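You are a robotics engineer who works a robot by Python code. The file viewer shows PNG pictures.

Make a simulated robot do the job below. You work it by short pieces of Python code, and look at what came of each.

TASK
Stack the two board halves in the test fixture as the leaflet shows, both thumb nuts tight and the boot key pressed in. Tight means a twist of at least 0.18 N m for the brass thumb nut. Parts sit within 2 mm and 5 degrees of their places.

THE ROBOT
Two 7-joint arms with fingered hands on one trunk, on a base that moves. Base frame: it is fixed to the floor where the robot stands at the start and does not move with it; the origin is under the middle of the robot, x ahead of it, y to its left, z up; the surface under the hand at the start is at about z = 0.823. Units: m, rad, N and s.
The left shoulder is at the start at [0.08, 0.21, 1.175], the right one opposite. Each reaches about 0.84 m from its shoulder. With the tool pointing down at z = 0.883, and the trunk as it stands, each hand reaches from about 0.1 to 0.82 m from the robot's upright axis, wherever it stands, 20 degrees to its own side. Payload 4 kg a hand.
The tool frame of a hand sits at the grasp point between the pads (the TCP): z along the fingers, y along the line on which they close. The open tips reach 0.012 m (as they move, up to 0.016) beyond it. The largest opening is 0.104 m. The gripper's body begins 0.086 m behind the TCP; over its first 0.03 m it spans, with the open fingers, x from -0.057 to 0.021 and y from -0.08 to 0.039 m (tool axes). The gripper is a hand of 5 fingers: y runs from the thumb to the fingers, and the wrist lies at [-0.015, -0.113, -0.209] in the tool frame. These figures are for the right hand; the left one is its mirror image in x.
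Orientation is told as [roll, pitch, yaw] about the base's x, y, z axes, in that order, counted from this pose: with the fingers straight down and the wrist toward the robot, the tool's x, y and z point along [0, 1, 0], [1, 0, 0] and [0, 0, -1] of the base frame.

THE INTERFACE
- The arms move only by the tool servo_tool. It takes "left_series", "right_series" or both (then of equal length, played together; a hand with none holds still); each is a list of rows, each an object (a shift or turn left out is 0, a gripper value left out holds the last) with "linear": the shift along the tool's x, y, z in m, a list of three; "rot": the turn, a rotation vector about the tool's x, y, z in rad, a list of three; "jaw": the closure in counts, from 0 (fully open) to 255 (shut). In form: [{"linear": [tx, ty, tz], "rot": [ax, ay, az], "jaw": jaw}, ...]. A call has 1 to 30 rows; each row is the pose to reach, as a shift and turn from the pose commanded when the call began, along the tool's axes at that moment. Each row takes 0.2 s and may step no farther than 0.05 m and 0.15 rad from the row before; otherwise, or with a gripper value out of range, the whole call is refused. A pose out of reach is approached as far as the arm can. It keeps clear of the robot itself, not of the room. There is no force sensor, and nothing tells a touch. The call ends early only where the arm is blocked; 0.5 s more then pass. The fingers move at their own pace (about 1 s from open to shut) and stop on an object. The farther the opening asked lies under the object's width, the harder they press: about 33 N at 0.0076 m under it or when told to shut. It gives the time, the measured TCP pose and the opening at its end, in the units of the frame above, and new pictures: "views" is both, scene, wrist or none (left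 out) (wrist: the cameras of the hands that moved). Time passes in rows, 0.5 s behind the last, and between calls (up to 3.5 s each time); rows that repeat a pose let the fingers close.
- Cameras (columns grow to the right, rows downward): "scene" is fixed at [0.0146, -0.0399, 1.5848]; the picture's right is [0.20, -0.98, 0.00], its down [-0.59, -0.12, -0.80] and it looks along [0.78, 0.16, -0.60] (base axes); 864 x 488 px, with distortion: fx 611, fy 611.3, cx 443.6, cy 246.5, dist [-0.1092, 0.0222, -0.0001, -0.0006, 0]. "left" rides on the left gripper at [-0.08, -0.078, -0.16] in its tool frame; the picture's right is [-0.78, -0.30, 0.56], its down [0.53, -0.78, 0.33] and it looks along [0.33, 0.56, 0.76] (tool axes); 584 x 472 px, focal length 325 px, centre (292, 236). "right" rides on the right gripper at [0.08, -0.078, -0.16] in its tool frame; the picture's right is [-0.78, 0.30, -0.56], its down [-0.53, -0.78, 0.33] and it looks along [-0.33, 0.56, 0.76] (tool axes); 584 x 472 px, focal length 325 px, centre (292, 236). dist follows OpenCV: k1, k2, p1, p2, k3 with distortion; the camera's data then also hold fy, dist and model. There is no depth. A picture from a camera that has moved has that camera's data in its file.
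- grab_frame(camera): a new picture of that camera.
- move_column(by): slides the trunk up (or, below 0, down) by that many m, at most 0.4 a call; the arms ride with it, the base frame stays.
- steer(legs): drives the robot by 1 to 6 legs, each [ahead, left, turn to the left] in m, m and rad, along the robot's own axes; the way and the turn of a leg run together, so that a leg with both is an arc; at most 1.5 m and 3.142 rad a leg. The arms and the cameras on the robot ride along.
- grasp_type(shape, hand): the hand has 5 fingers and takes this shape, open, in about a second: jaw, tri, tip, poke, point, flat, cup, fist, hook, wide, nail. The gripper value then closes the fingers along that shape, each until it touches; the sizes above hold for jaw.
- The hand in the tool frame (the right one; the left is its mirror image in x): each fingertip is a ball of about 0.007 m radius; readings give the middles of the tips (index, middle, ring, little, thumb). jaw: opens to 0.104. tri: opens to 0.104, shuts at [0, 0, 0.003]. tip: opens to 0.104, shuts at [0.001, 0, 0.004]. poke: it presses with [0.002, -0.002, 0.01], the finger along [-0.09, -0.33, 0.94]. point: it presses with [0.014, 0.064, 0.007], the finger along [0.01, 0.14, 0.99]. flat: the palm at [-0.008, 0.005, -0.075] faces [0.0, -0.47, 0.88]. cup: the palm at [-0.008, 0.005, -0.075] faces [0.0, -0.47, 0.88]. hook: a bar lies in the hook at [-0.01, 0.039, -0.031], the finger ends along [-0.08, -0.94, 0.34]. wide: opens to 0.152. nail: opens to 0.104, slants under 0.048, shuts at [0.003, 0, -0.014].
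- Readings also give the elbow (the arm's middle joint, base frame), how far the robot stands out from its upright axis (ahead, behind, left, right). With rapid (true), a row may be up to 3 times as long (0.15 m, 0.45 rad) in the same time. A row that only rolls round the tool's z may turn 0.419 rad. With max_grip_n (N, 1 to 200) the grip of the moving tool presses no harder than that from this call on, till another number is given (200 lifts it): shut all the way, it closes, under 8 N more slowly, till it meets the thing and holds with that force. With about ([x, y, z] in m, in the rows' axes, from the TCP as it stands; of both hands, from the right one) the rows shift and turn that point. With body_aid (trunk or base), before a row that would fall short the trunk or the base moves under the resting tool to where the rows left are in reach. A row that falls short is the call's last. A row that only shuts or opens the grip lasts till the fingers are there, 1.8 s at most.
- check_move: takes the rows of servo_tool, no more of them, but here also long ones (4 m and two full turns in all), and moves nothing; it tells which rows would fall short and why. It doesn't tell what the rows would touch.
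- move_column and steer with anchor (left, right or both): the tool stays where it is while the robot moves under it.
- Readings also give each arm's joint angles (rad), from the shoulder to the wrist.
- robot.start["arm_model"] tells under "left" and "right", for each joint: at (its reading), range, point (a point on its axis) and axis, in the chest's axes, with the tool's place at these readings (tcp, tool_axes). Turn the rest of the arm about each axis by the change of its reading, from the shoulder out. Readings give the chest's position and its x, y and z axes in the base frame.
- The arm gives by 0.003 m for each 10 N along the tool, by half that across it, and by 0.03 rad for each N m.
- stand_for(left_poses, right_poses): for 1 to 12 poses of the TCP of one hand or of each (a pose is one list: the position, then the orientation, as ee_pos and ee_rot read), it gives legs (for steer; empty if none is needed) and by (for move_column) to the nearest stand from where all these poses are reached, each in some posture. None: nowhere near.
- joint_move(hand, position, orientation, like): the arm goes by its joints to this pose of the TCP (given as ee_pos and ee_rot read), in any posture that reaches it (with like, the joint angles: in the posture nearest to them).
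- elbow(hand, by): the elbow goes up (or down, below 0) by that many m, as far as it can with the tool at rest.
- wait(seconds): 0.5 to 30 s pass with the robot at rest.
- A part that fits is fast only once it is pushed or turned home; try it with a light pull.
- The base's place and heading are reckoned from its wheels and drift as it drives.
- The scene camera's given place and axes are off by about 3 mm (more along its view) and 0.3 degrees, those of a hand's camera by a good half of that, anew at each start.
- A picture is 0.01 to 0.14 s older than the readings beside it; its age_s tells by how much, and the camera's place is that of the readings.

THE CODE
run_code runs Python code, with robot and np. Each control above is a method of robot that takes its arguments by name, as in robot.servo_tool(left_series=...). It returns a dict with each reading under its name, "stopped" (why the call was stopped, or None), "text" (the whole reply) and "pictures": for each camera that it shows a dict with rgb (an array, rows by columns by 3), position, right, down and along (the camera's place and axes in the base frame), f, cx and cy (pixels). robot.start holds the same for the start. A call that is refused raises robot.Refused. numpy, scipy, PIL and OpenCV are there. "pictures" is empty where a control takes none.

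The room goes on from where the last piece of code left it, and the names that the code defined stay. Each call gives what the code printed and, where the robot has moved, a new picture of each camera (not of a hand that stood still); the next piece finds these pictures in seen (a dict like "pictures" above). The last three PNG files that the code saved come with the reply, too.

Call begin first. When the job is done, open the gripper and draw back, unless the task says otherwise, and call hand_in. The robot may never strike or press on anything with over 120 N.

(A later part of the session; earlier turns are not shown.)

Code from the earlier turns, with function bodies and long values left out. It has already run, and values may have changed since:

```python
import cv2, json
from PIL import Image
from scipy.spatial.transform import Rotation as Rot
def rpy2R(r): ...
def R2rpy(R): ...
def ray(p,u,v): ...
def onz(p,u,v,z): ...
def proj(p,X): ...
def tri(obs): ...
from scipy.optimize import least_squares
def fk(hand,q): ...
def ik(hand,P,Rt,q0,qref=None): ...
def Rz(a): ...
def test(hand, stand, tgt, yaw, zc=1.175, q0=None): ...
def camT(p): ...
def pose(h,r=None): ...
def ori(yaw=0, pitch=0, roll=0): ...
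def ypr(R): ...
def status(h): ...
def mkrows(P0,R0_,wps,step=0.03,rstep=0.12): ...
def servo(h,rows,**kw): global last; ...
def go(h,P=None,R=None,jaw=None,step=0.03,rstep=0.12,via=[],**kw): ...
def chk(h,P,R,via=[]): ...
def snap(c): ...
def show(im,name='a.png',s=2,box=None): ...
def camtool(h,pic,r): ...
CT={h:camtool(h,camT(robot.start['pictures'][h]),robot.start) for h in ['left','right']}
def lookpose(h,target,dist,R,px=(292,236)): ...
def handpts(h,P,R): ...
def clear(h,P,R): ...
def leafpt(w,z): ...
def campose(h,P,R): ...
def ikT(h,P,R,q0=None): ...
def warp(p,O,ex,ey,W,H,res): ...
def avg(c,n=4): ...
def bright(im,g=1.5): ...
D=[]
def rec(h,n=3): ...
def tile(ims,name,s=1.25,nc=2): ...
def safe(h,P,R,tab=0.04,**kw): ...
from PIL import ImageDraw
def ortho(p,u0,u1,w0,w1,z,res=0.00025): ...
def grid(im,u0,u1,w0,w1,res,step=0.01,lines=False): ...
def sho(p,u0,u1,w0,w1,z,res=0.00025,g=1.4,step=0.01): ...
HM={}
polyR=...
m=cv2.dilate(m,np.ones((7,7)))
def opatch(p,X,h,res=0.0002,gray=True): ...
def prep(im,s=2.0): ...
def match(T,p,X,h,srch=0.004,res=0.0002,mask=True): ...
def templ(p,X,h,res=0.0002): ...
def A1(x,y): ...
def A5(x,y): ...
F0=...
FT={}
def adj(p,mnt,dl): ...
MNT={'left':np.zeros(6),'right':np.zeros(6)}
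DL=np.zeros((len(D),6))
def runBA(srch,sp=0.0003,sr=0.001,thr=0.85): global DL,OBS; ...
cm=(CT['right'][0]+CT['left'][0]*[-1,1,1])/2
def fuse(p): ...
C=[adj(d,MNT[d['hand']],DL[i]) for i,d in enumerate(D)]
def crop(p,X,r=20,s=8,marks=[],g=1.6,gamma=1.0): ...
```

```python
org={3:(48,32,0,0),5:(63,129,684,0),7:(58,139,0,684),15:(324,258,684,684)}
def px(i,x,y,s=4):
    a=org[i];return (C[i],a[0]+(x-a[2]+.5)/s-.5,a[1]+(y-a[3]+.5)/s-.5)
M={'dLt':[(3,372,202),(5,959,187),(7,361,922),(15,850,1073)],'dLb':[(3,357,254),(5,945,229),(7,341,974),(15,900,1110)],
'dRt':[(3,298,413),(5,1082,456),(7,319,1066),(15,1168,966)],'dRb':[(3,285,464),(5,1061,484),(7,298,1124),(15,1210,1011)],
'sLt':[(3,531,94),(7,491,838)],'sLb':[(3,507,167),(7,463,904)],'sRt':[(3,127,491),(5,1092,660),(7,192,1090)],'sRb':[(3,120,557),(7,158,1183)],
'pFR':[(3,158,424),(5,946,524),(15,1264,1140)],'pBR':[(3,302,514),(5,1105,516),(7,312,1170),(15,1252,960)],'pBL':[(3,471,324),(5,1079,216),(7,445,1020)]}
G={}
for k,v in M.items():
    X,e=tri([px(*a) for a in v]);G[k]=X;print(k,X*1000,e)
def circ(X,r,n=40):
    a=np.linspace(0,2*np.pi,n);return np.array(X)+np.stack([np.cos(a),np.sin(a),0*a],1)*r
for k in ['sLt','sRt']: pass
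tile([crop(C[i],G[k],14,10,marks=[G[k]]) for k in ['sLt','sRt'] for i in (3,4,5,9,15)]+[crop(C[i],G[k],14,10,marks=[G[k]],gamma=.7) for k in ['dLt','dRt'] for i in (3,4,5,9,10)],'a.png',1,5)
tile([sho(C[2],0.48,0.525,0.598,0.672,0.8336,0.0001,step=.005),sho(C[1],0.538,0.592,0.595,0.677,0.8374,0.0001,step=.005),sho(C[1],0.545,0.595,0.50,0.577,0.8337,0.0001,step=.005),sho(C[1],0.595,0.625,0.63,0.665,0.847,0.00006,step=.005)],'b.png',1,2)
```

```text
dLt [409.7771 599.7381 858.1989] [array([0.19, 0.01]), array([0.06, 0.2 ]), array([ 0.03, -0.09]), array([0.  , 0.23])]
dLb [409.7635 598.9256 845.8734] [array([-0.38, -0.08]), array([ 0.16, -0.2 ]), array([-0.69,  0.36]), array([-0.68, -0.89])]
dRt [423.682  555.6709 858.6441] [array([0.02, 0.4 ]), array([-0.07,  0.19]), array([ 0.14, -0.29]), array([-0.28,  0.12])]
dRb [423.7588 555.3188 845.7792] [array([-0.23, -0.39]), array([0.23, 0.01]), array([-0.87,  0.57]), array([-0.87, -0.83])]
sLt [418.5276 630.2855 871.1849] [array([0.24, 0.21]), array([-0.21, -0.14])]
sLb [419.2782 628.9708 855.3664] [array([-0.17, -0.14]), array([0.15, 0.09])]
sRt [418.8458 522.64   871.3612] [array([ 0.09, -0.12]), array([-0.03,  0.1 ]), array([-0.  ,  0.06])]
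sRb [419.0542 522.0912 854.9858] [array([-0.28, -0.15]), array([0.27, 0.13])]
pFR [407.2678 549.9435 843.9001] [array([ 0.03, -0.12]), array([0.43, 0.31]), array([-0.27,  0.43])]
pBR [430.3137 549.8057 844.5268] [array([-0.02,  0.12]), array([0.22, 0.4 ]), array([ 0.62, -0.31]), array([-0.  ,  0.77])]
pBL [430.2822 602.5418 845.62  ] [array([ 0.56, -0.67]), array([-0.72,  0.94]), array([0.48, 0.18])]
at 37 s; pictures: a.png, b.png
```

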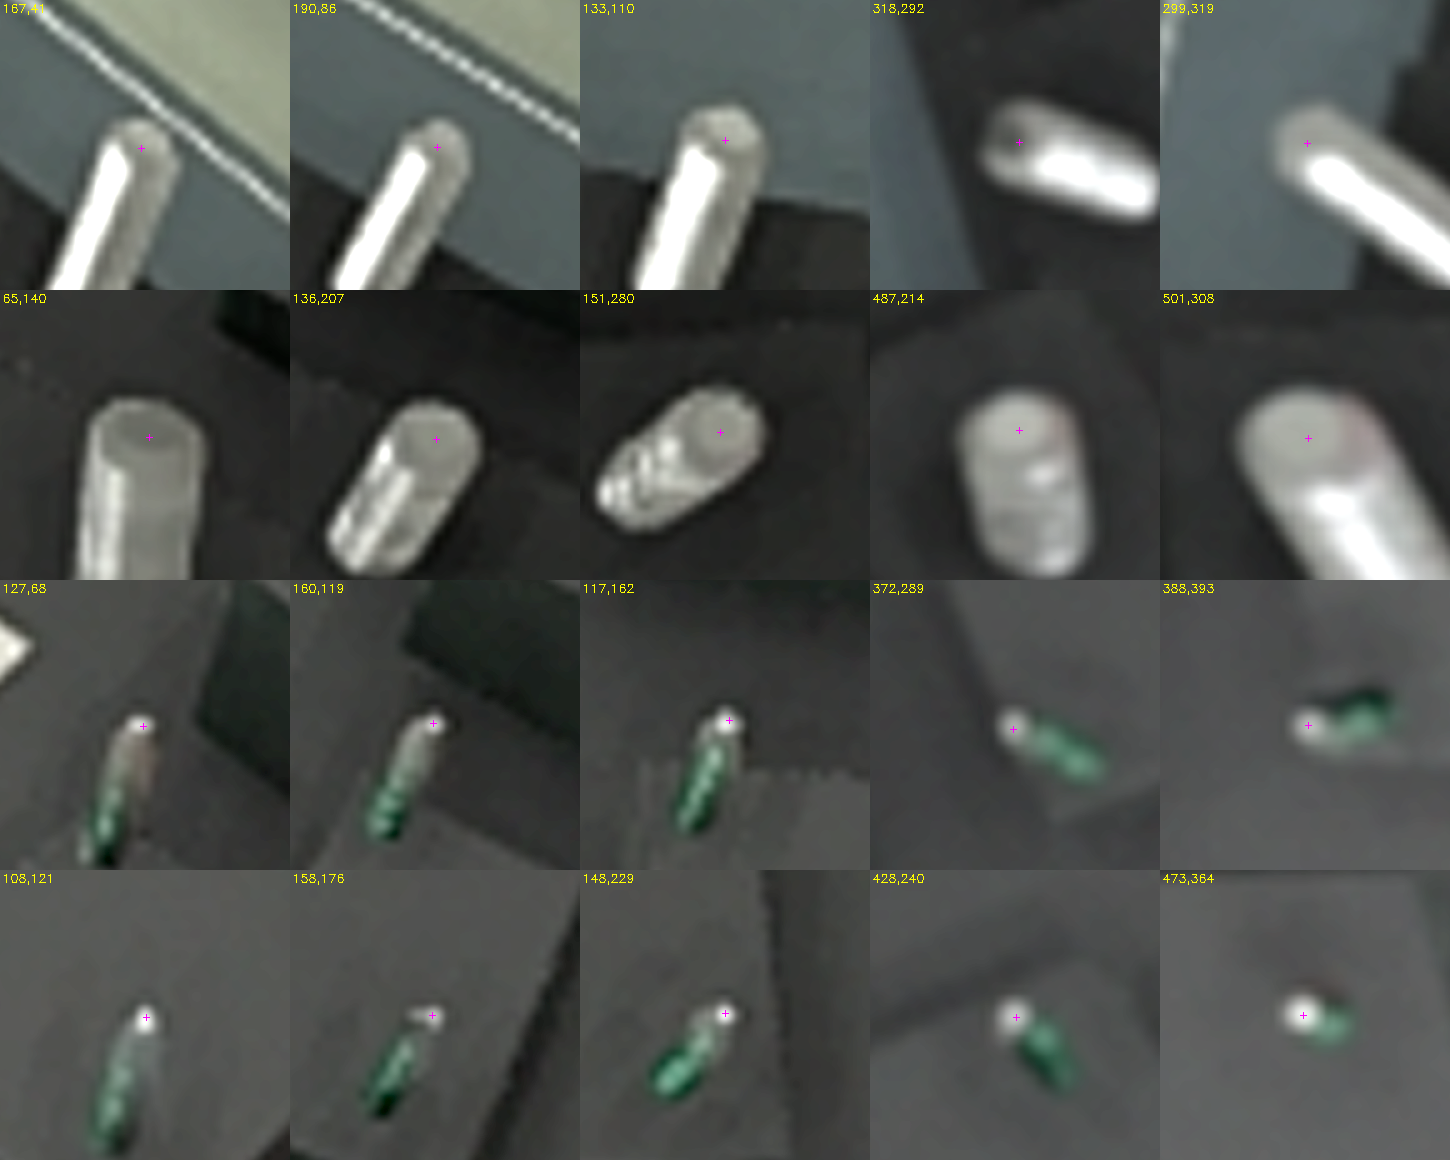

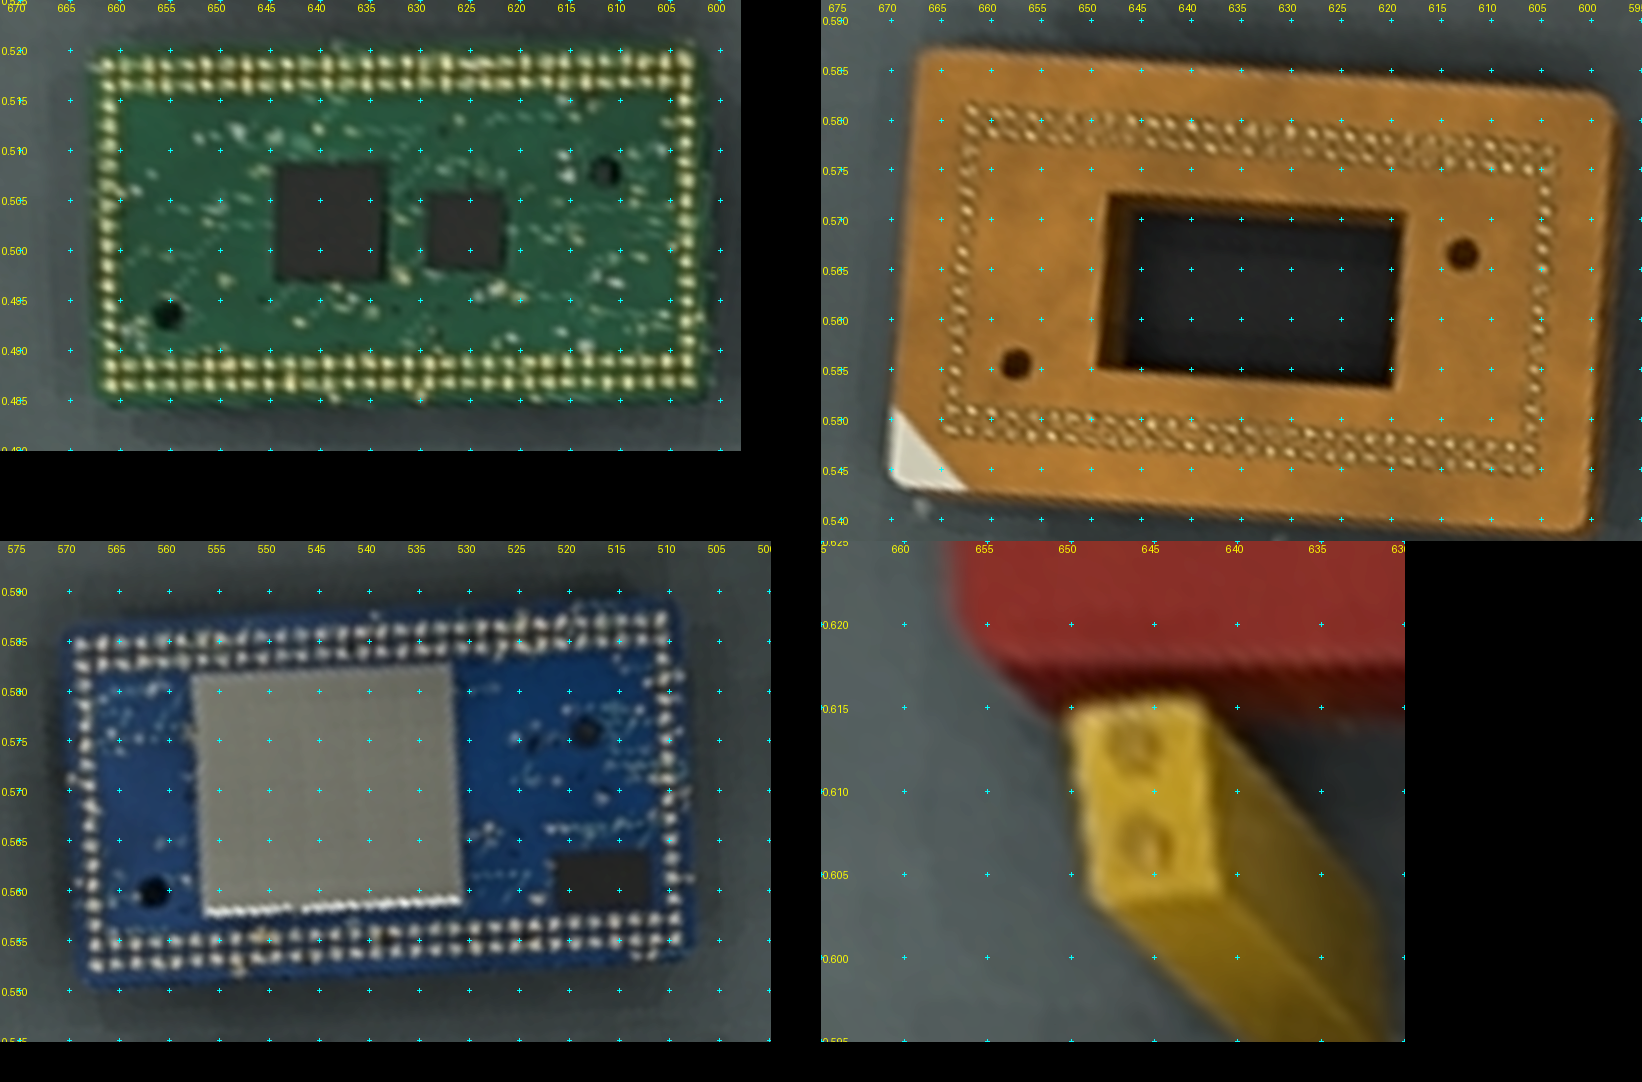

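```python
FC=np.array([0.41875,0.57645])
dL=np.array([0.40977,0.59965]);dR=np.array([0.42370,0.55560]);sL=np.array([0.41870,0.63030]);sR=np.array([0.41885,0.52262])
def fit2(a,b):  # rigid 2D a->b
    a=np.array(a);b=np.array(b);da=a[1]-a[0];db=b[1]-b[0]
    th=np.arctan2(db[1],db[0])-np.arctan2(da[1],da[0]);R=Rz(th)[:2,:2]
    return th,b.mean(0)-R@a.mean(0)
RES=0.0002
def composite(c,th,hu,hw,views):
    nu,nw=int(hu/RES),int(hw/RES);gx,gy=np.meshgrid(np.arange(-nw,nw+1)*RES,np.arange(-nu,nu+1)*RES)
    Q=np.stack([-gy.ravel(),-gx.ravel(),0*gx.ravel()],1)@Rz(th).T+c
    acc=0;ws=0
    for p in views:
        uv=proj(p,Q).astype(np.float32).reshape(gx.shape+(2,))
        im=cv2.remap(p['rgb'].astype(np.float32),uv[...,0],uv[...,1],cv2.INTER_CUBIC)
        ok=cv2.remap((1-HM[p['hand']]).astype(np.float32),uv[...,0],uv[...,1],cv2.INTER_LINEAR)>0.99
        if ok.mean()<0.999: continue
        a=proj(p,[c,c+[.01,0,0],c+[0,.01,0]]);w=(np.linalg.svd(a[1:]-a[0])[1][1]/15)**4*(1 if p['hand']=='right' else .4)
        acc=acc+w*im;ws+=w
    return acc/ws
PART={}
def mkpart(name,holes,tg,z,hu,hw,h=0.004,pts=None):
    th,t=fit2(np.array(tg)-FC,holes);c=np.r_[t,z]
    tex=composite(c,th,hu+0.007,hw+0.007,C);B=prep(tex);nu,nw=tex.shape[0]//2,tex.shape[1]//2;fs=[]
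    if pts is None: pts=[(a,b) for a in np.linspace(-hu+h+.0005,hu-h-.0005,int(2*hu/.006)) for b in np.linspace(-hw+h+.0005,hw-h-.0005,int(2*hw/.006))]
    for a,b in pts:
        y,x=nu-int(round(a/RES)),nw-int(round(b/RES));n=int(round(h/RES));T=B[y-n:y+n+1,x-n:x+n+1].copy()
        gy,gx=np.gradient(T,axis=(0,1));e=np.linalg.eigvalsh(np.array([[(gx*gx).mean(),(gx*gy).mean()],[(gx*gy).mean(),(gy*gy).mean()]]))
        if e[0]>0.25 and e[0]/e[1]>0.12: fs.append((np.array([(nu-y)*RES,(nw-x)*RES,0]),T,h))
    PART[name]=dict(c=c,R=Rz(th),tex=tex,fs=fs,hu=hu,hw=hw);print(name,c*1000,np.degrees(th),len(fs))
mkpart('green',[(.4934,.6553),(.5078,.6116)],[dL,dR],0.83355,0.018,0.031)
mkpart('orange',[(.5556,.6575),(.5666,.6128)],[dL,dR],0.8374,0.022,0.035)
mkpart('blue',[(.5599,.5617),(.5759,.5183)],[dL,dR],0.83375,0.018,0.031)
mkpart('red',[FT['rH1']['X'][:2],FT['rH2']['X'][:2]],[sL,sR],0.83845,0.023,0.066,pts=[(0,.054),(0,-.054),(-.009,.023),(.005,-.021)]+[(a,b) for a in (-.0155,-.005) for b in (-.0145,-.0295)])
tile([bright(PART[k]['tex']) for k in PART],'a.png',2,2)
safe('left',[0.50,0.625,0.895],ori(1))
last=robot.grasp_type(shape='tri',hand='left');print(last['left_fingertips'],last['left_finger_gap'])
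for j in [100,130,160,190]:
    servo('left',[{'jaw':j}]);print(j,last['left_finger_gap'],last['left_fingertips'])
```

```text
green [502.629  632.2993 833.55  ] 0.6894589115724693 49
orange [563.0344 633.8466 837.4   ] -3.7236656951031377 53
blue [569.9679 538.9208 833.75  ] 2.688496302785198 36
red [646.2117 596.8213 838.45  ] 0.06362896051073665 8
left P [0.5006 0.6234 0.8945] ypr [ 0.52  0.34 -0.46] gap 0.1038 elbow [0.148 0.603 0.922] q [ 0.71  0.62 -0.67  1.7   0.56 -1.53 -0.13] t 38.6 stopped None
[[-0.0088, 0.0581, 0.0033], [0.0085, 0.0588, 0.004], [0.0252, -0.0069, -0.0524], [0.0355, -0.0085, -0.0549], [-0.0003, -0.059, 0.0019]] 0.102
100 0.0597 [[-0.009, 0.0383, 0.0035], [0.0088, 0.0367, 0.0039], [0.0248, -0.0067, -0.0546], [0.037, -0.0074, -0.0624], [-0.0002, -0.0357, 0.0028]]
130 0.0486 [[-0.0091, 0.0313, 0.0043], [0.0091, 0.0304, 0.004], [0.0245, -0.0066, -0.0559], [0.0371, -0.0091, -0.0615], [-0.0002, -0.0314, 0.0029]]
160 0.0399 [[-0.0079, 0.026, 0.0038], [0.0089, 0.0271, 0.0026], [0.025, -0.0078, -0.0551], [0.0364, -0.008, -0.0616], [0.0001, -0.0264, 0.0041]]
190 0.0229 [[-0.0093, 0.0189, 0.0041], [0.0087, 0.0204, 0.0041], [0.0254, -0.0072, -0.0563], [0.0364, -0.008, -0.0616], [0.0001, -0.0192, 0.0029]]
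at 44 s; pictures: scene, left
```

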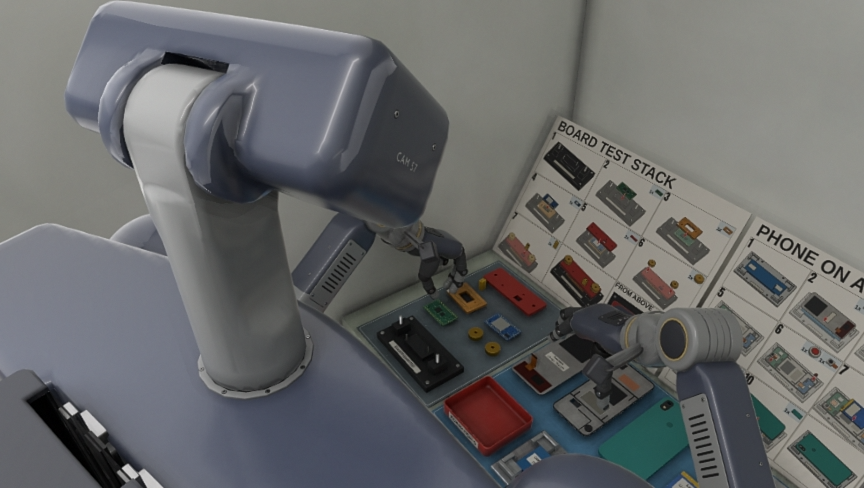

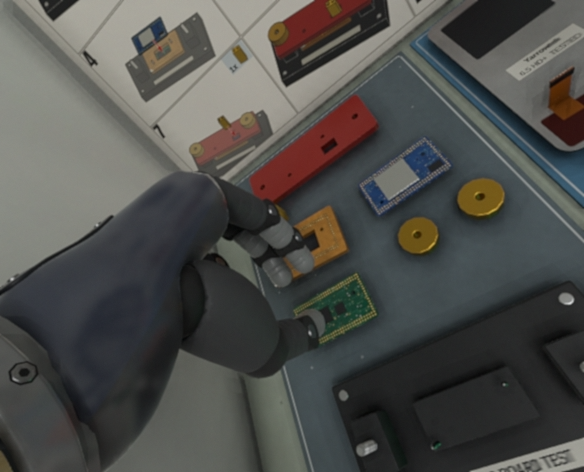

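```python
last=robot.grasp_type(shape='fist',hand='right');print(last['right_fingertips'])
safe('right',[0.535,0.49,0.905],ori(95,-30),tab=0.03)
servo('left',[{'jaw':145}]);print(last['left_finger_gap'],last['left_fingertips'])
STATIC=['sBL','sBR','sFL','sFR','lL','lR','lM','mFL','mFR','mBL','sp1','sp2','sp3']
SF=[]
for k in STATIC: SF.append((FT[k]['X'].copy(),FT[k]['T'],FT[k]['h']))
onmat=['green','orange','blue','red']
def partfs(n): 
    q=PART[n];return [(q['c']+q['R']@x,T,h) for x,T,h in q['fs']]
def rotT(T,th):
    if abs(th)<0.005: return T
    n=T.shape[0];M=cv2.getRotationMatrix2D(((n-1)/2,(n-1)/2),np.degrees(th),1)
    return cv2.warpAffine(T,M,(n,n),flags=cv2.INTER_LINEAR,borderMode=cv2.BORDER_REFLECT)
def yawof(R): return np.arctan2(R[1,0],R[0,0])
def locate(p,extra=True,verbose=True):
    """camera pose from readings + static features; also the implied true TCP pose"""
    h=p['hand'];dl=np.zeros(6);fs=list(SF)
    if extra:
        for n in onmat:
            th=yawof(PART[n]['R']);fs+=[(X,rotT(T,th),hh) for X,T,hh in partfs(n)[::(1 if n=='red' else 4)]]
    for srch in (0.003,0.0012):
        c=adj(p,MNT[h],dl);ob=[]
        for X,T,hh in fs:
            m=match(T,c,X,hh,srch,mask=False)
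            if m and m[1]>0.85: ob.append(np.r_[X,m[0]])
        ob=np.array(ob).reshape(-1,5)
        def f(x):
            e=(proj(adj(p,MNT[h],x),ob[:,:3])-ob[:,3:]).ravel()/0.15
            return np.r_[e/(1+e*e/4)**.35,x/([.0004]*3+[.0008]*3)]
        r=least_squares(f,dl,x_scale=.001);dl=r.x
    c=adj(p,MNT[h],dl);e=proj(c,ob[:,:3])-ob[:,3:]
    c0=adj(p,np.zeros(6),dl);A=np.stack([c0['right'],c0['down'],c0['along']],1)
    c['Rv']=A@CT[h][1].T;c['Pv']=c0['position']-c['Rv']@CT[h][0]
    if verbose: print(' loc',h,'n',len(ob),'med err %.2f'%np.median(np.linalg.norm(e,axis=1)),'TCPv',np.round(c['Pv']*1000,1),np.round(ypr(c['Rv']),2),'read',np.round(p['P']*1000,1))
    return c
def view(h,n=2,**kw):
    p=avg(h,n);p['hand']=h;p['P'],p['R']=pose(h);fuse(p);return locate(p,**kw)
def track(name,cams,c0,R0_,sz=0.002,st=0.05,passes=(0.004,0.0012,0.0008),thr=0.8,verbose=True):
    q=PART[name];x=np.zeros(6)
    def P(x): return c0+x[:3],Rot.from_rotvec(x[3:]).as_matrix()@R0_
    for srch in passes:
        c,R=P(x);th=yawof(R);ob=[]
        for cam in cams:
            o=[]
            for X,T,hh in q['fs']:
                m=match(rotT(T,th),cam,c+R@X,hh,srch,mask=False)
                if m and m[1]>thr: o.append(np.r_[X,m[0]])
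            ob.append(np.array(o).reshape(-1,5))
        def err(x):
            c,R=P(x);return np.concatenate([(proj(cam,o[:,:3]@R.T+c)-o[:,3:]).ravel() for cam,o in zip(cams,ob)])
        def f(x):
            e=err(x)/0.15;return np.r_[e/(1+e*e/4)**.35,x/[.005,.005,sz,st,st,.1]]
        r=least_squares(f,x,x_scale=.001);x=r.x
    c,R=P(x);sd=np.sqrt(np.diag(np.linalg.inv(r.jac.T@r.jac)))
    if verbose: print(' ',name,'n',[len(o) for o in ob],'med %.2f'%np.median(np.abs(err(x))),'c',np.round(c*1000,2),'rpy',np.round(Rot.from_matrix(R).as_euler('xyz',degrees=True),2),'sd',np.round(sd[:3]*1000,2),np.round(np.degrees(sd[3:]),2))
    return c,R
cl=view('left');cr=view('right')
for n in PART: track(n,[cl,cr],PART[n]['c'],PART[n]['R'])
tile([bright(cl['rgb']),bright(cr['rgb'])],'a.png',1.3)
```

```text
[[0.0063, -0.006, -0.0561], [-0.0097, -0.0081, -0.0535], [-0.0254, -0.0114, -0.057], [-0.0375, -0.0104, -0.0617], [0.0205, 0.0206, -0.0201]]
right P [0.5335 0.4887 0.9049] ypr [ 94.88 -29.62  -0.4 ] gap 0.0957 elbow [0.404 0.038 0.96 ] q [ 0.31  0.81 -1.02  1.3   1.52 -0.89 -0.92] t 47.4 stopped None
0.0433 [[-0.0083, 0.0298, 0.0036], [0.009, 0.0289, 0.0045], [0.0252, -0.0066, -0.0554], [0.0364, -0.008, -0.0616], [0.0006, -0.0298, 0.0024]]
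Traceback (most recent call last):
  File "code22", line 58, in <module>
    cl=view('left');cr=view('right')
  File "code22", line 38, in view
    p=avg(h,n);p['hand']=h;p['P'],p['R']=pose(h);fuse(p);return locate(p,**kw)
                                                                ~~~~~~^^^^^^^^
  File "code22", line 25, in locate
    m=match(T,c,X,hh,srch,mask=False)
  File "code18", line 21, in match
    r=cv2.matchTemplate(prep(I),T,cv2.TM_CCOEFF_NORMED);y,x=np.unravel_index(r.argmax(),r.shape)
cv2.error: OpenCV(4.12.0) /io/opencv/modules/imgproc/src/templmatch.cpp:1168: error: (-215:Assertion failed) (depth == CV_8U || depth == CV_32F) && type == _templ.type() && _img.dims() <= 2 in function 'matchTemplate'
at 48 s; pictures: scene, right, left
```

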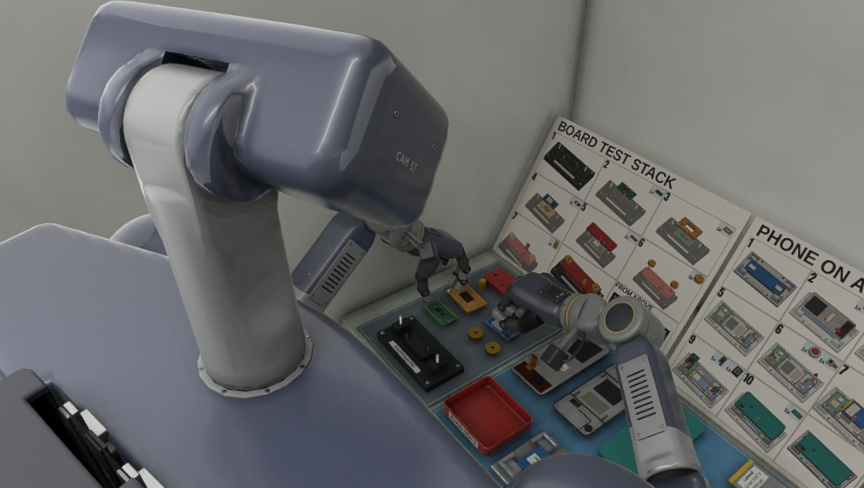

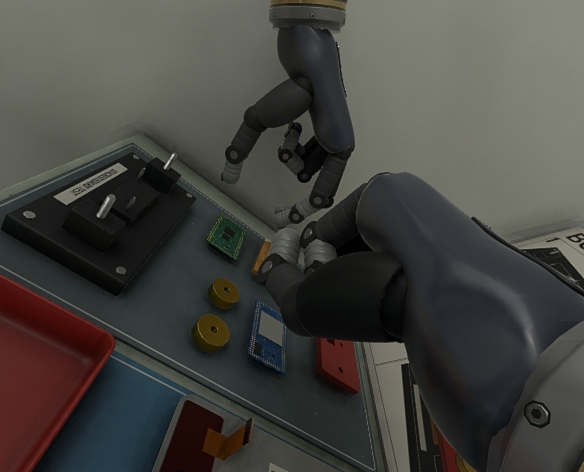

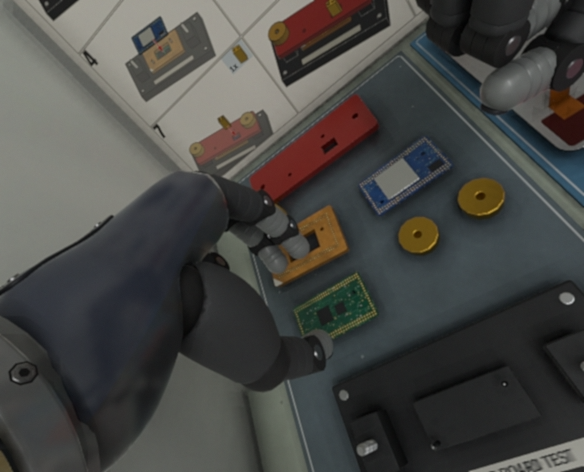

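```python
for q in PART.values(): q['fs']=[(X,T.astype(np.float32),h) for X,T,h in q['fs']]
cl=view('left');cr=view('right')
for n in PART: track(n,[cl,cr],PART[n]['c'],PART[n]['R'])
def side(p,P,R,x=0.0,yr=(-0.08,0.09),zr=(-0.09,0.02),res=0.00015,g=1.8):
    im=warp(p,P+R@np.array([x,yr[0],zr[0]]),R[:,1],R[:,2],int((yr[1]-yr[0])/res),int((zr[1]-zr[0])/res),res)
    I=Image.fromarray(bright(im,g));d=ImageDraw.Draw(I)
    for y in np.arange(np.ceil(yr[0]*100),yr[1]*100)/100:
        d.text(((y-yr[0])/res-8,2),'%.0f'%(y*1000),fill=(255,255,0))
        for z in np.arange(np.ceil(zr[0]*100),zr[1]*100)/100:
            a,b=(y-yr[0])/res,(z-zr[0])/res;d.line([a-3,b,a+3,b],fill=(0,255,255));d.line([a,b-3,a,b+3],fill=(0,255,255))
            d.text((2,b-5),'%.0f'%(z*1000),fill=(255,255,0))
    return np.array(I)
Image.fromarray(side(cr,cl['Pv'],cl['Rv'],-0.009)).save('a.png')
```

```text
loc left n 29 med err 0.10 TCPv [499.7 624.6 893.4] [ 0.67  0.11 -0.43] read [500.4 624.5 893.8]
 loc right n 25 med err 0.16 TCPv [533.  490.2 904.7] [ 94.89 -29.75  -0.44] read [533.8 488.7 904.9]
  green n [41, 32] med 0.07 c [502.59 632.31 833.63] rpy [-0.02  0.13  0.67] sd [0.02 0.03 0.05] [0.11 0.17 0.06]
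  orange n [13, 1] med 0.08 c [563.17 633.95 837.23] rpy [ 0.34  1.07 -3.34] sd [0.16 0.12 0.24] [0.38 0.4  0.21]
  blue n [30, 16] med 0.08 c [570.   538.96 833.66] rpy [0.11 0.2  2.74] sd [0.04 0.02 0.05] [0.12 0.17 0.07]
  red n [7, 3] med 0.07 c [646.11 596.7  838.52] rpy [-0.11  0.79  0.16] sd [0.19 0.07 0.19] [0.26 0.55 0.25]
at 48 s; pictures: a.png
```

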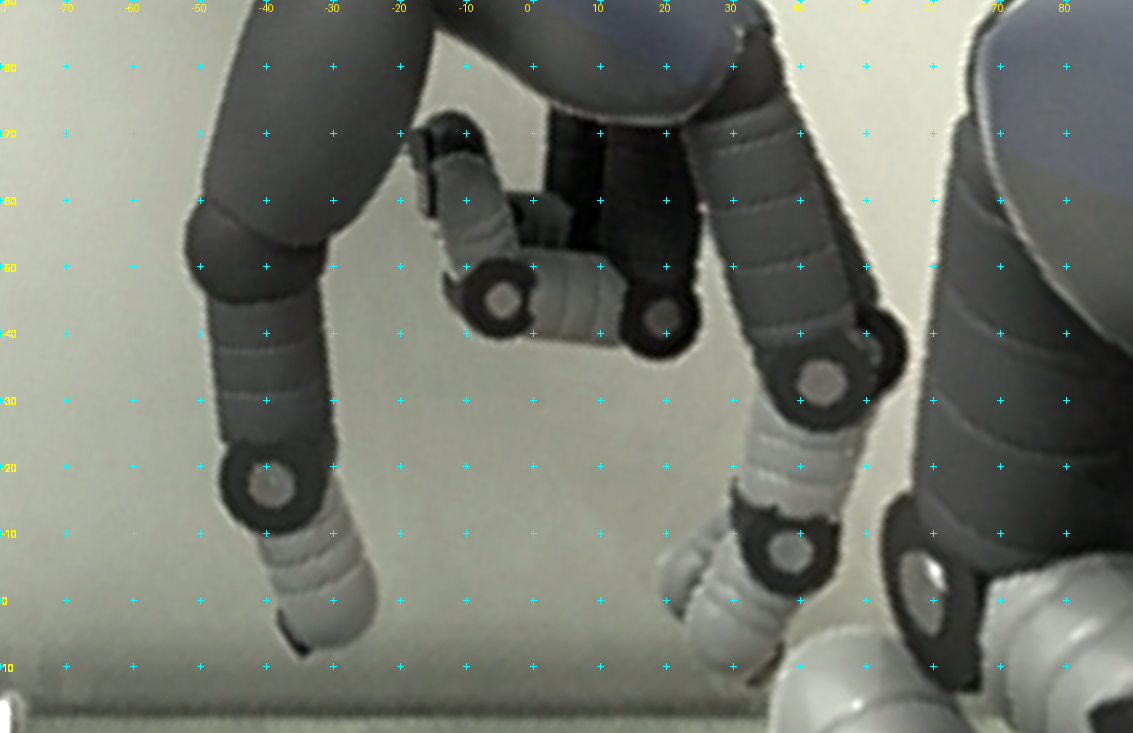

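```python
def rel(h,dP=(0,0,0),drv=(0,0,0),step=0.01,rstep=0.08,about=None,jaw=None,hold=0,**kw):
    """shift dP and turn drv (table axes) from the commanded pose; turn about world point 'about'"""
    P0,R0_=pose(h);dR=Rot.from_rotvec(drv).as_matrix();P=P0+np.array(dP,float)
    if about is not None: P=P+(dR-np.eye(3))@(P0-np.array(about))
    rows=mkrows(P0,R0_,[(P,dR@R0_)],step,rstep);rows+=[dict(rows[-1]) for i in range(hold)]
    if jaw is not None:
        for r in rows: r['jaw']=int(jaw)
    return servo(h,rows,**kw)
def fine(h,P,R,n=3,tol=0.0003,rtol=0.004,c=None,**kw):
    c=c or view(h,verbose=False)
    for i in range(n):
        d=np.array(P)-c['Pv'];rv=Rot.from_matrix(R@c['Rv'].T).as_rotvec()
        if np.linalg.norm(d)<tol and np.linalg.norm(rv)<rtol: break
        rel(h,d,rv,**kw);c=view(h)
    return c
servo('left',[{'jaw':153}]);print(last['left_finger_gap'],last['left_fingertips'])
g=PART['green'];Rg=ori(0.7)
cl=fine('left',[g['c'][0]-0.0007,g['c'][1],0.850],Rg)
cr=view('right')
print(last['left_fingertips'])
Image.fromarray(side(cr,cl['Pv'],cl['Rv'],-0.009,zr=(-0.05,0.04))).save('a.png')
show(bright(cl['rgb']),'b.png',4,(200,200,420,400))
```

```text
0.0423 [[-0.0093, 0.0282, 0.0035], [0.0084, 0.0281, 0.0044], [0.0252, -0.0066, -0.0554], [0.0364, -0.008, -0.0616], [0.0004, -0.0296, 0.0027]]
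 loc left n 32 med err 0.12 TCPv [502.  632.4 850.3] [ 0.69 -0.09 -0.05] read [502.5 633.7 850.7]
 loc left n 31 med err 0.09 TCPv [502.1 632.5 850.5] [0.74 0.21 0.23] read [502.7 633.8 850.9]
 loc left n 31 med err 0.10 TCPv [501.6 631.9 849.9] [ 0.74 -0.06 -0.13] read [502.4 631.6 850. ]
 loc right n 24 med err 0.19 TCPv [532.9 490.2 904.8] [ 94.9  -29.76  -0.45] read [533.7 488.7 905. ]
[[-0.0093, 0.0282, 0.0035], [0.0084, 0.0281, 0.0044], [0.0252, -0.0066, -0.0554], [0.0364, -0.008, -0.0616], [0.0004, -0.0296, 0.0027]]
at 51 s; pictures: scene, left, a.png, b.png
```

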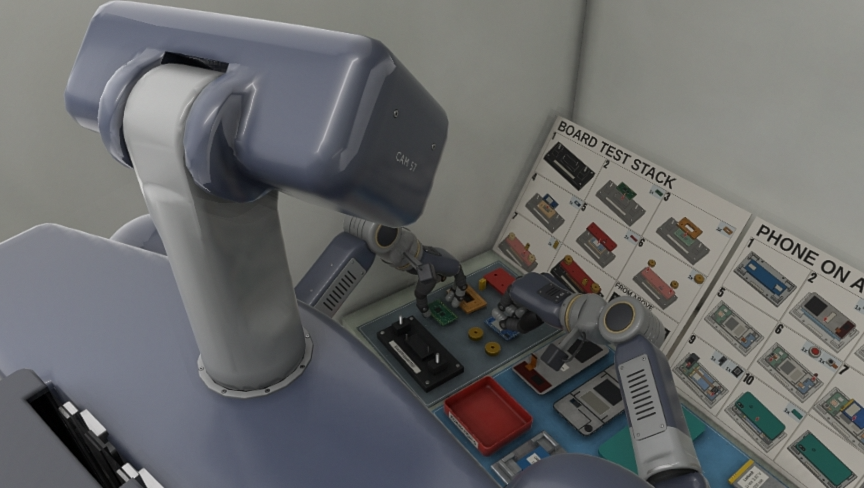

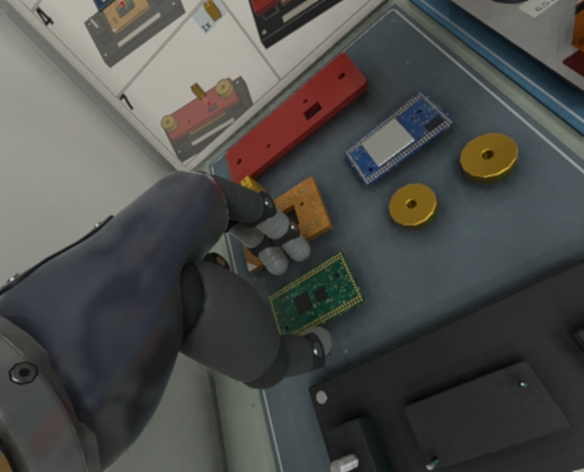

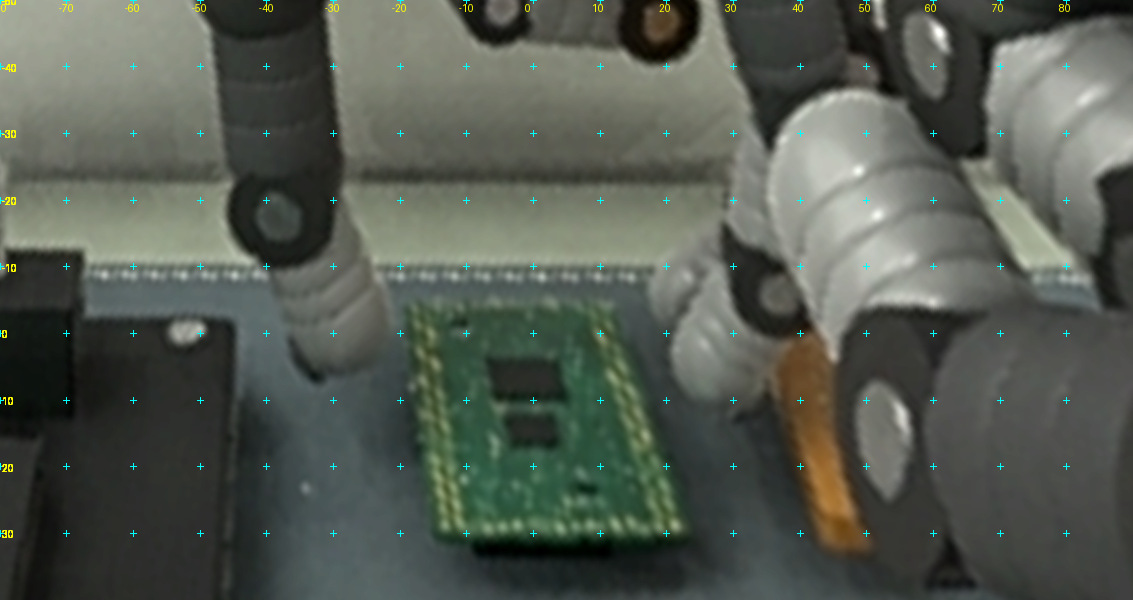

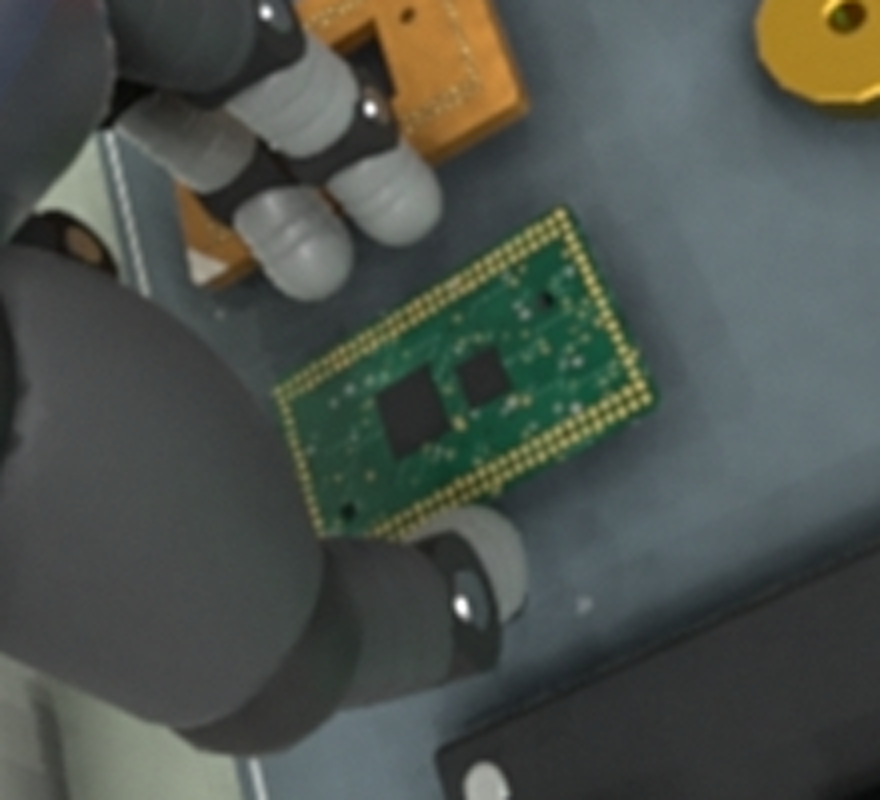

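```python
rel('left',[0,0.0003,0.8375-cl['Pv'][2]],step=0.004)
cl=view('left');cr=view('right')
for n in ['green','orange']: track(n,[cl,cr],PART[n]['c'],PART[n]['R'])
Image.fromarray(side(cr,cl['Pv'],cl['Rv'],-0.009,zr=(-0.05,0.04))).save('a.png')
show(bright(cl['rgb']),'b.png',4,(200,200,420,400))
```

```text
loc left n 27 med err 0.12 TCPv [501.4 633.2 837.3] [ 0.75 -0.09 -0.12] read [501.3 634.2 836.5]
 loc right n 21 med err 0.14 TCPv [533.  490.2 904.7] [ 94.9  -29.75  -0.44] read [533.7 488.6 904.9]
  green n [41, 29] med 0.05 c [502.57 632.26 833.65] rpy [-0.02  0.06  0.69] sd [0.02 0.03 0.04] [0.1  0.13 0.06]
  orange n [6, 0] med 0.10 c [564.45 635.38 838.55] rpy [ 4.2  -3.33 -1.59] sd [0.98 0.43 1.07] [1.05 1.18 0.71]
at 52 s; pictures: scene, left, a.png, b.png
```

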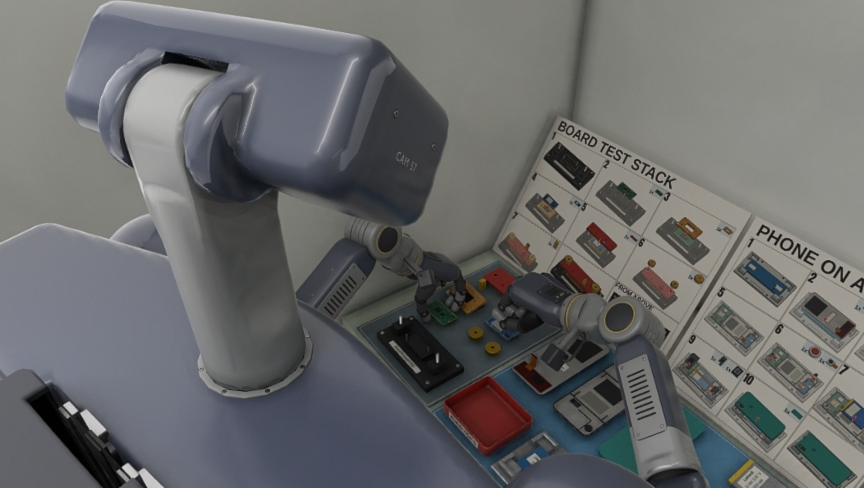

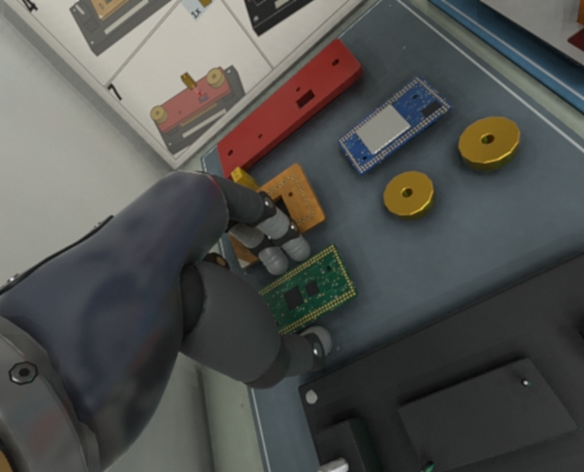

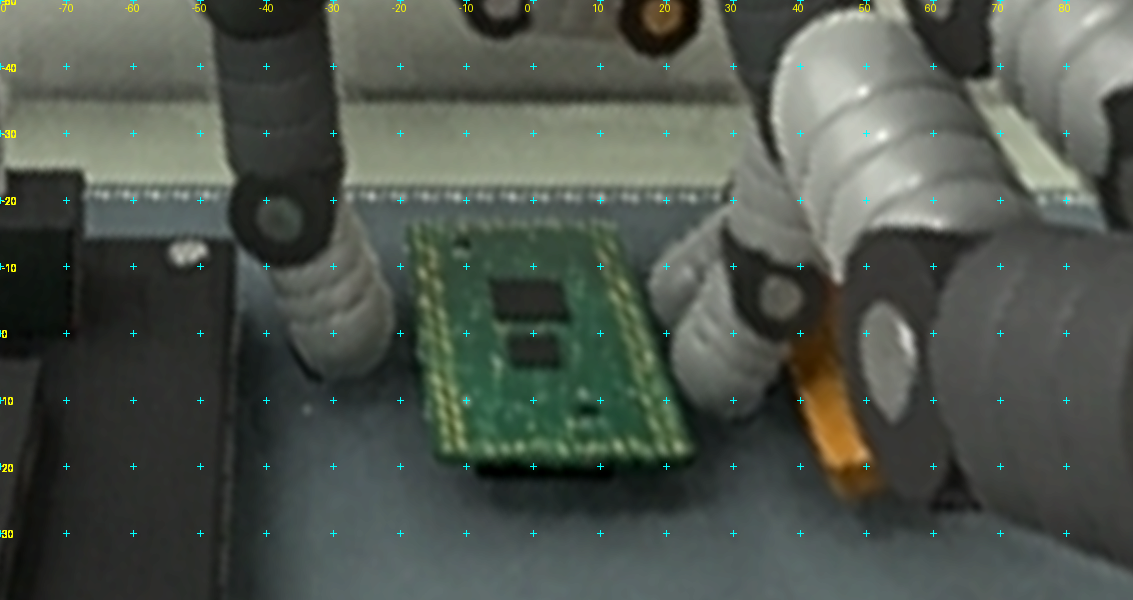

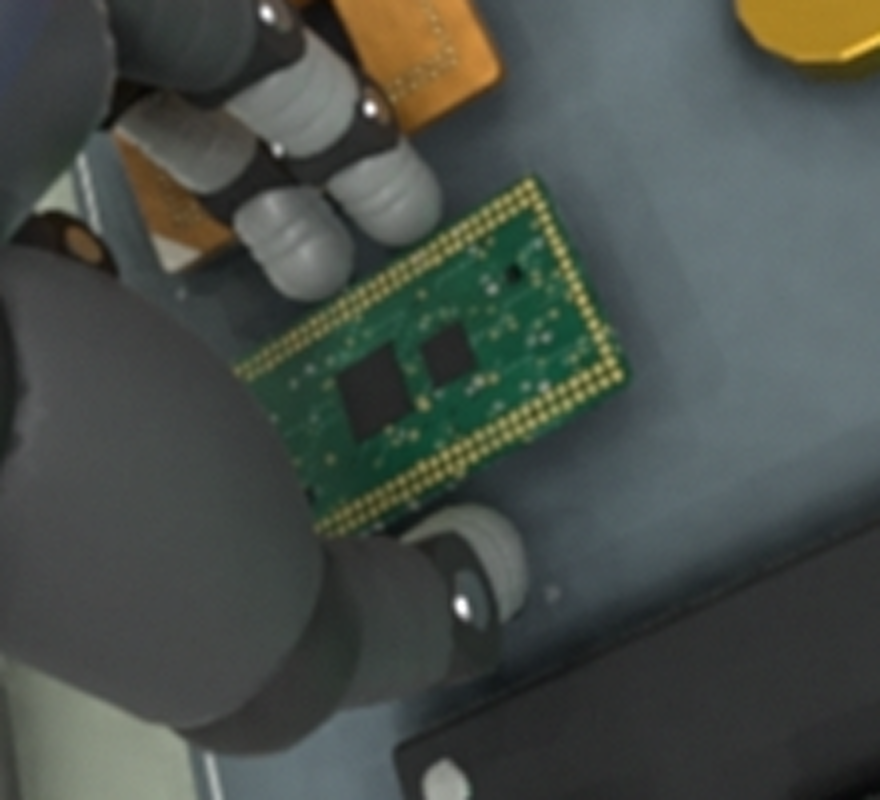

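```python
onmat.remove('green')
servo('left',[{'jaw':255}]*2,max_grip_n=8);print(last['left_finger_gap'],last['left_fingertips'])
cl=view('left');cr=view('right')
gc,gR=track('green',[cl,cr],PART['green']['c'],PART['green']['R'])
def inhand(c,R,cam): return cam['Rv'].T@(c-cam['Pv']),cam['Rv'].T@R
def fromhand(ih,cam): return cam['Pv']+cam['Rv']@ih[0],cam['Rv']@ih[1]
IH=inhand(gc,gR,cl);print(IH[0]*1000)
rel('left',[0,0,0.012],step=0.004)
cl=view('left');cr=view('right')
gc,gR=track('green',[cl,cr],*fromhand(IH,cl));IH=inhand(gc,gR,cl);print(IH[0]*1000,last['left_finger_gap'])
Image.fromarray(side(cr,cl['Pv'],cl['Rv'],-0.009,zr=(-0.05,0.04))).save('a.png')
show(bright(cl['rgb']),'b.png',4,(200,200,420,400))
```

```text
0.028 [[-0.0083, 0.016, 0.0027], [0.0087, 0.0174, 0.0026], [0.0254, -0.0074, -0.0604], [0.036, -0.0064, -0.065], [-0.0014, -0.0157, 0.0013]]
 loc left n 21 med err 0.22 TCPv [501.2 633.3 837.5] [ 0.74 -0.03 -0.11] read [501.  634.2 836.7]
 loc right n 17 med err 0.16 TCPv [533.  490.2 904.7] [ 94.9  -29.75  -0.44] read [533.7 488.7 904.9]
  green n [7, 0] med 0.16 c [502.49 631.28 837.34] rpy [ 2.96 -2.96 -0.08] sd [0.51 0.45 1.01] [0.64 0.85 0.15]
[-2.0226  1.2974  0.1246]
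 loc left n 19 med err 0.16 TCPv [502.1 635.1 849.2] [ 0.7  -0.09 -0.07] read [501.4 635.4 849.5]
 loc right n 16 med err 0.17 TCPv [533.1 490.2 904.7] [ 94.91 -29.76  -0.44] read [533.8 488.7 904.9]
numpy/_core/fromnumeric.py:3860: RuntimeWarning: Mean of empty slice.
  return _methods._mean(a, axis=axis, dtype=dtype,
numpy/_core/_methods.py:144: RuntimeWarning: invalid value encountered in scalar divide
  ret = ret.dtype.type(ret / rcount)
  green n [0, 0] med nan c [503.41 633.1  849.07] rpy [ 3.   -3.01 -0.13] sd [5. 5. 2.] [2.86 2.86 5.73]
[-2.0226  1.2974  0.1246] 0.0116
at 55 s; pictures: scene, left, a.png, b.png
```

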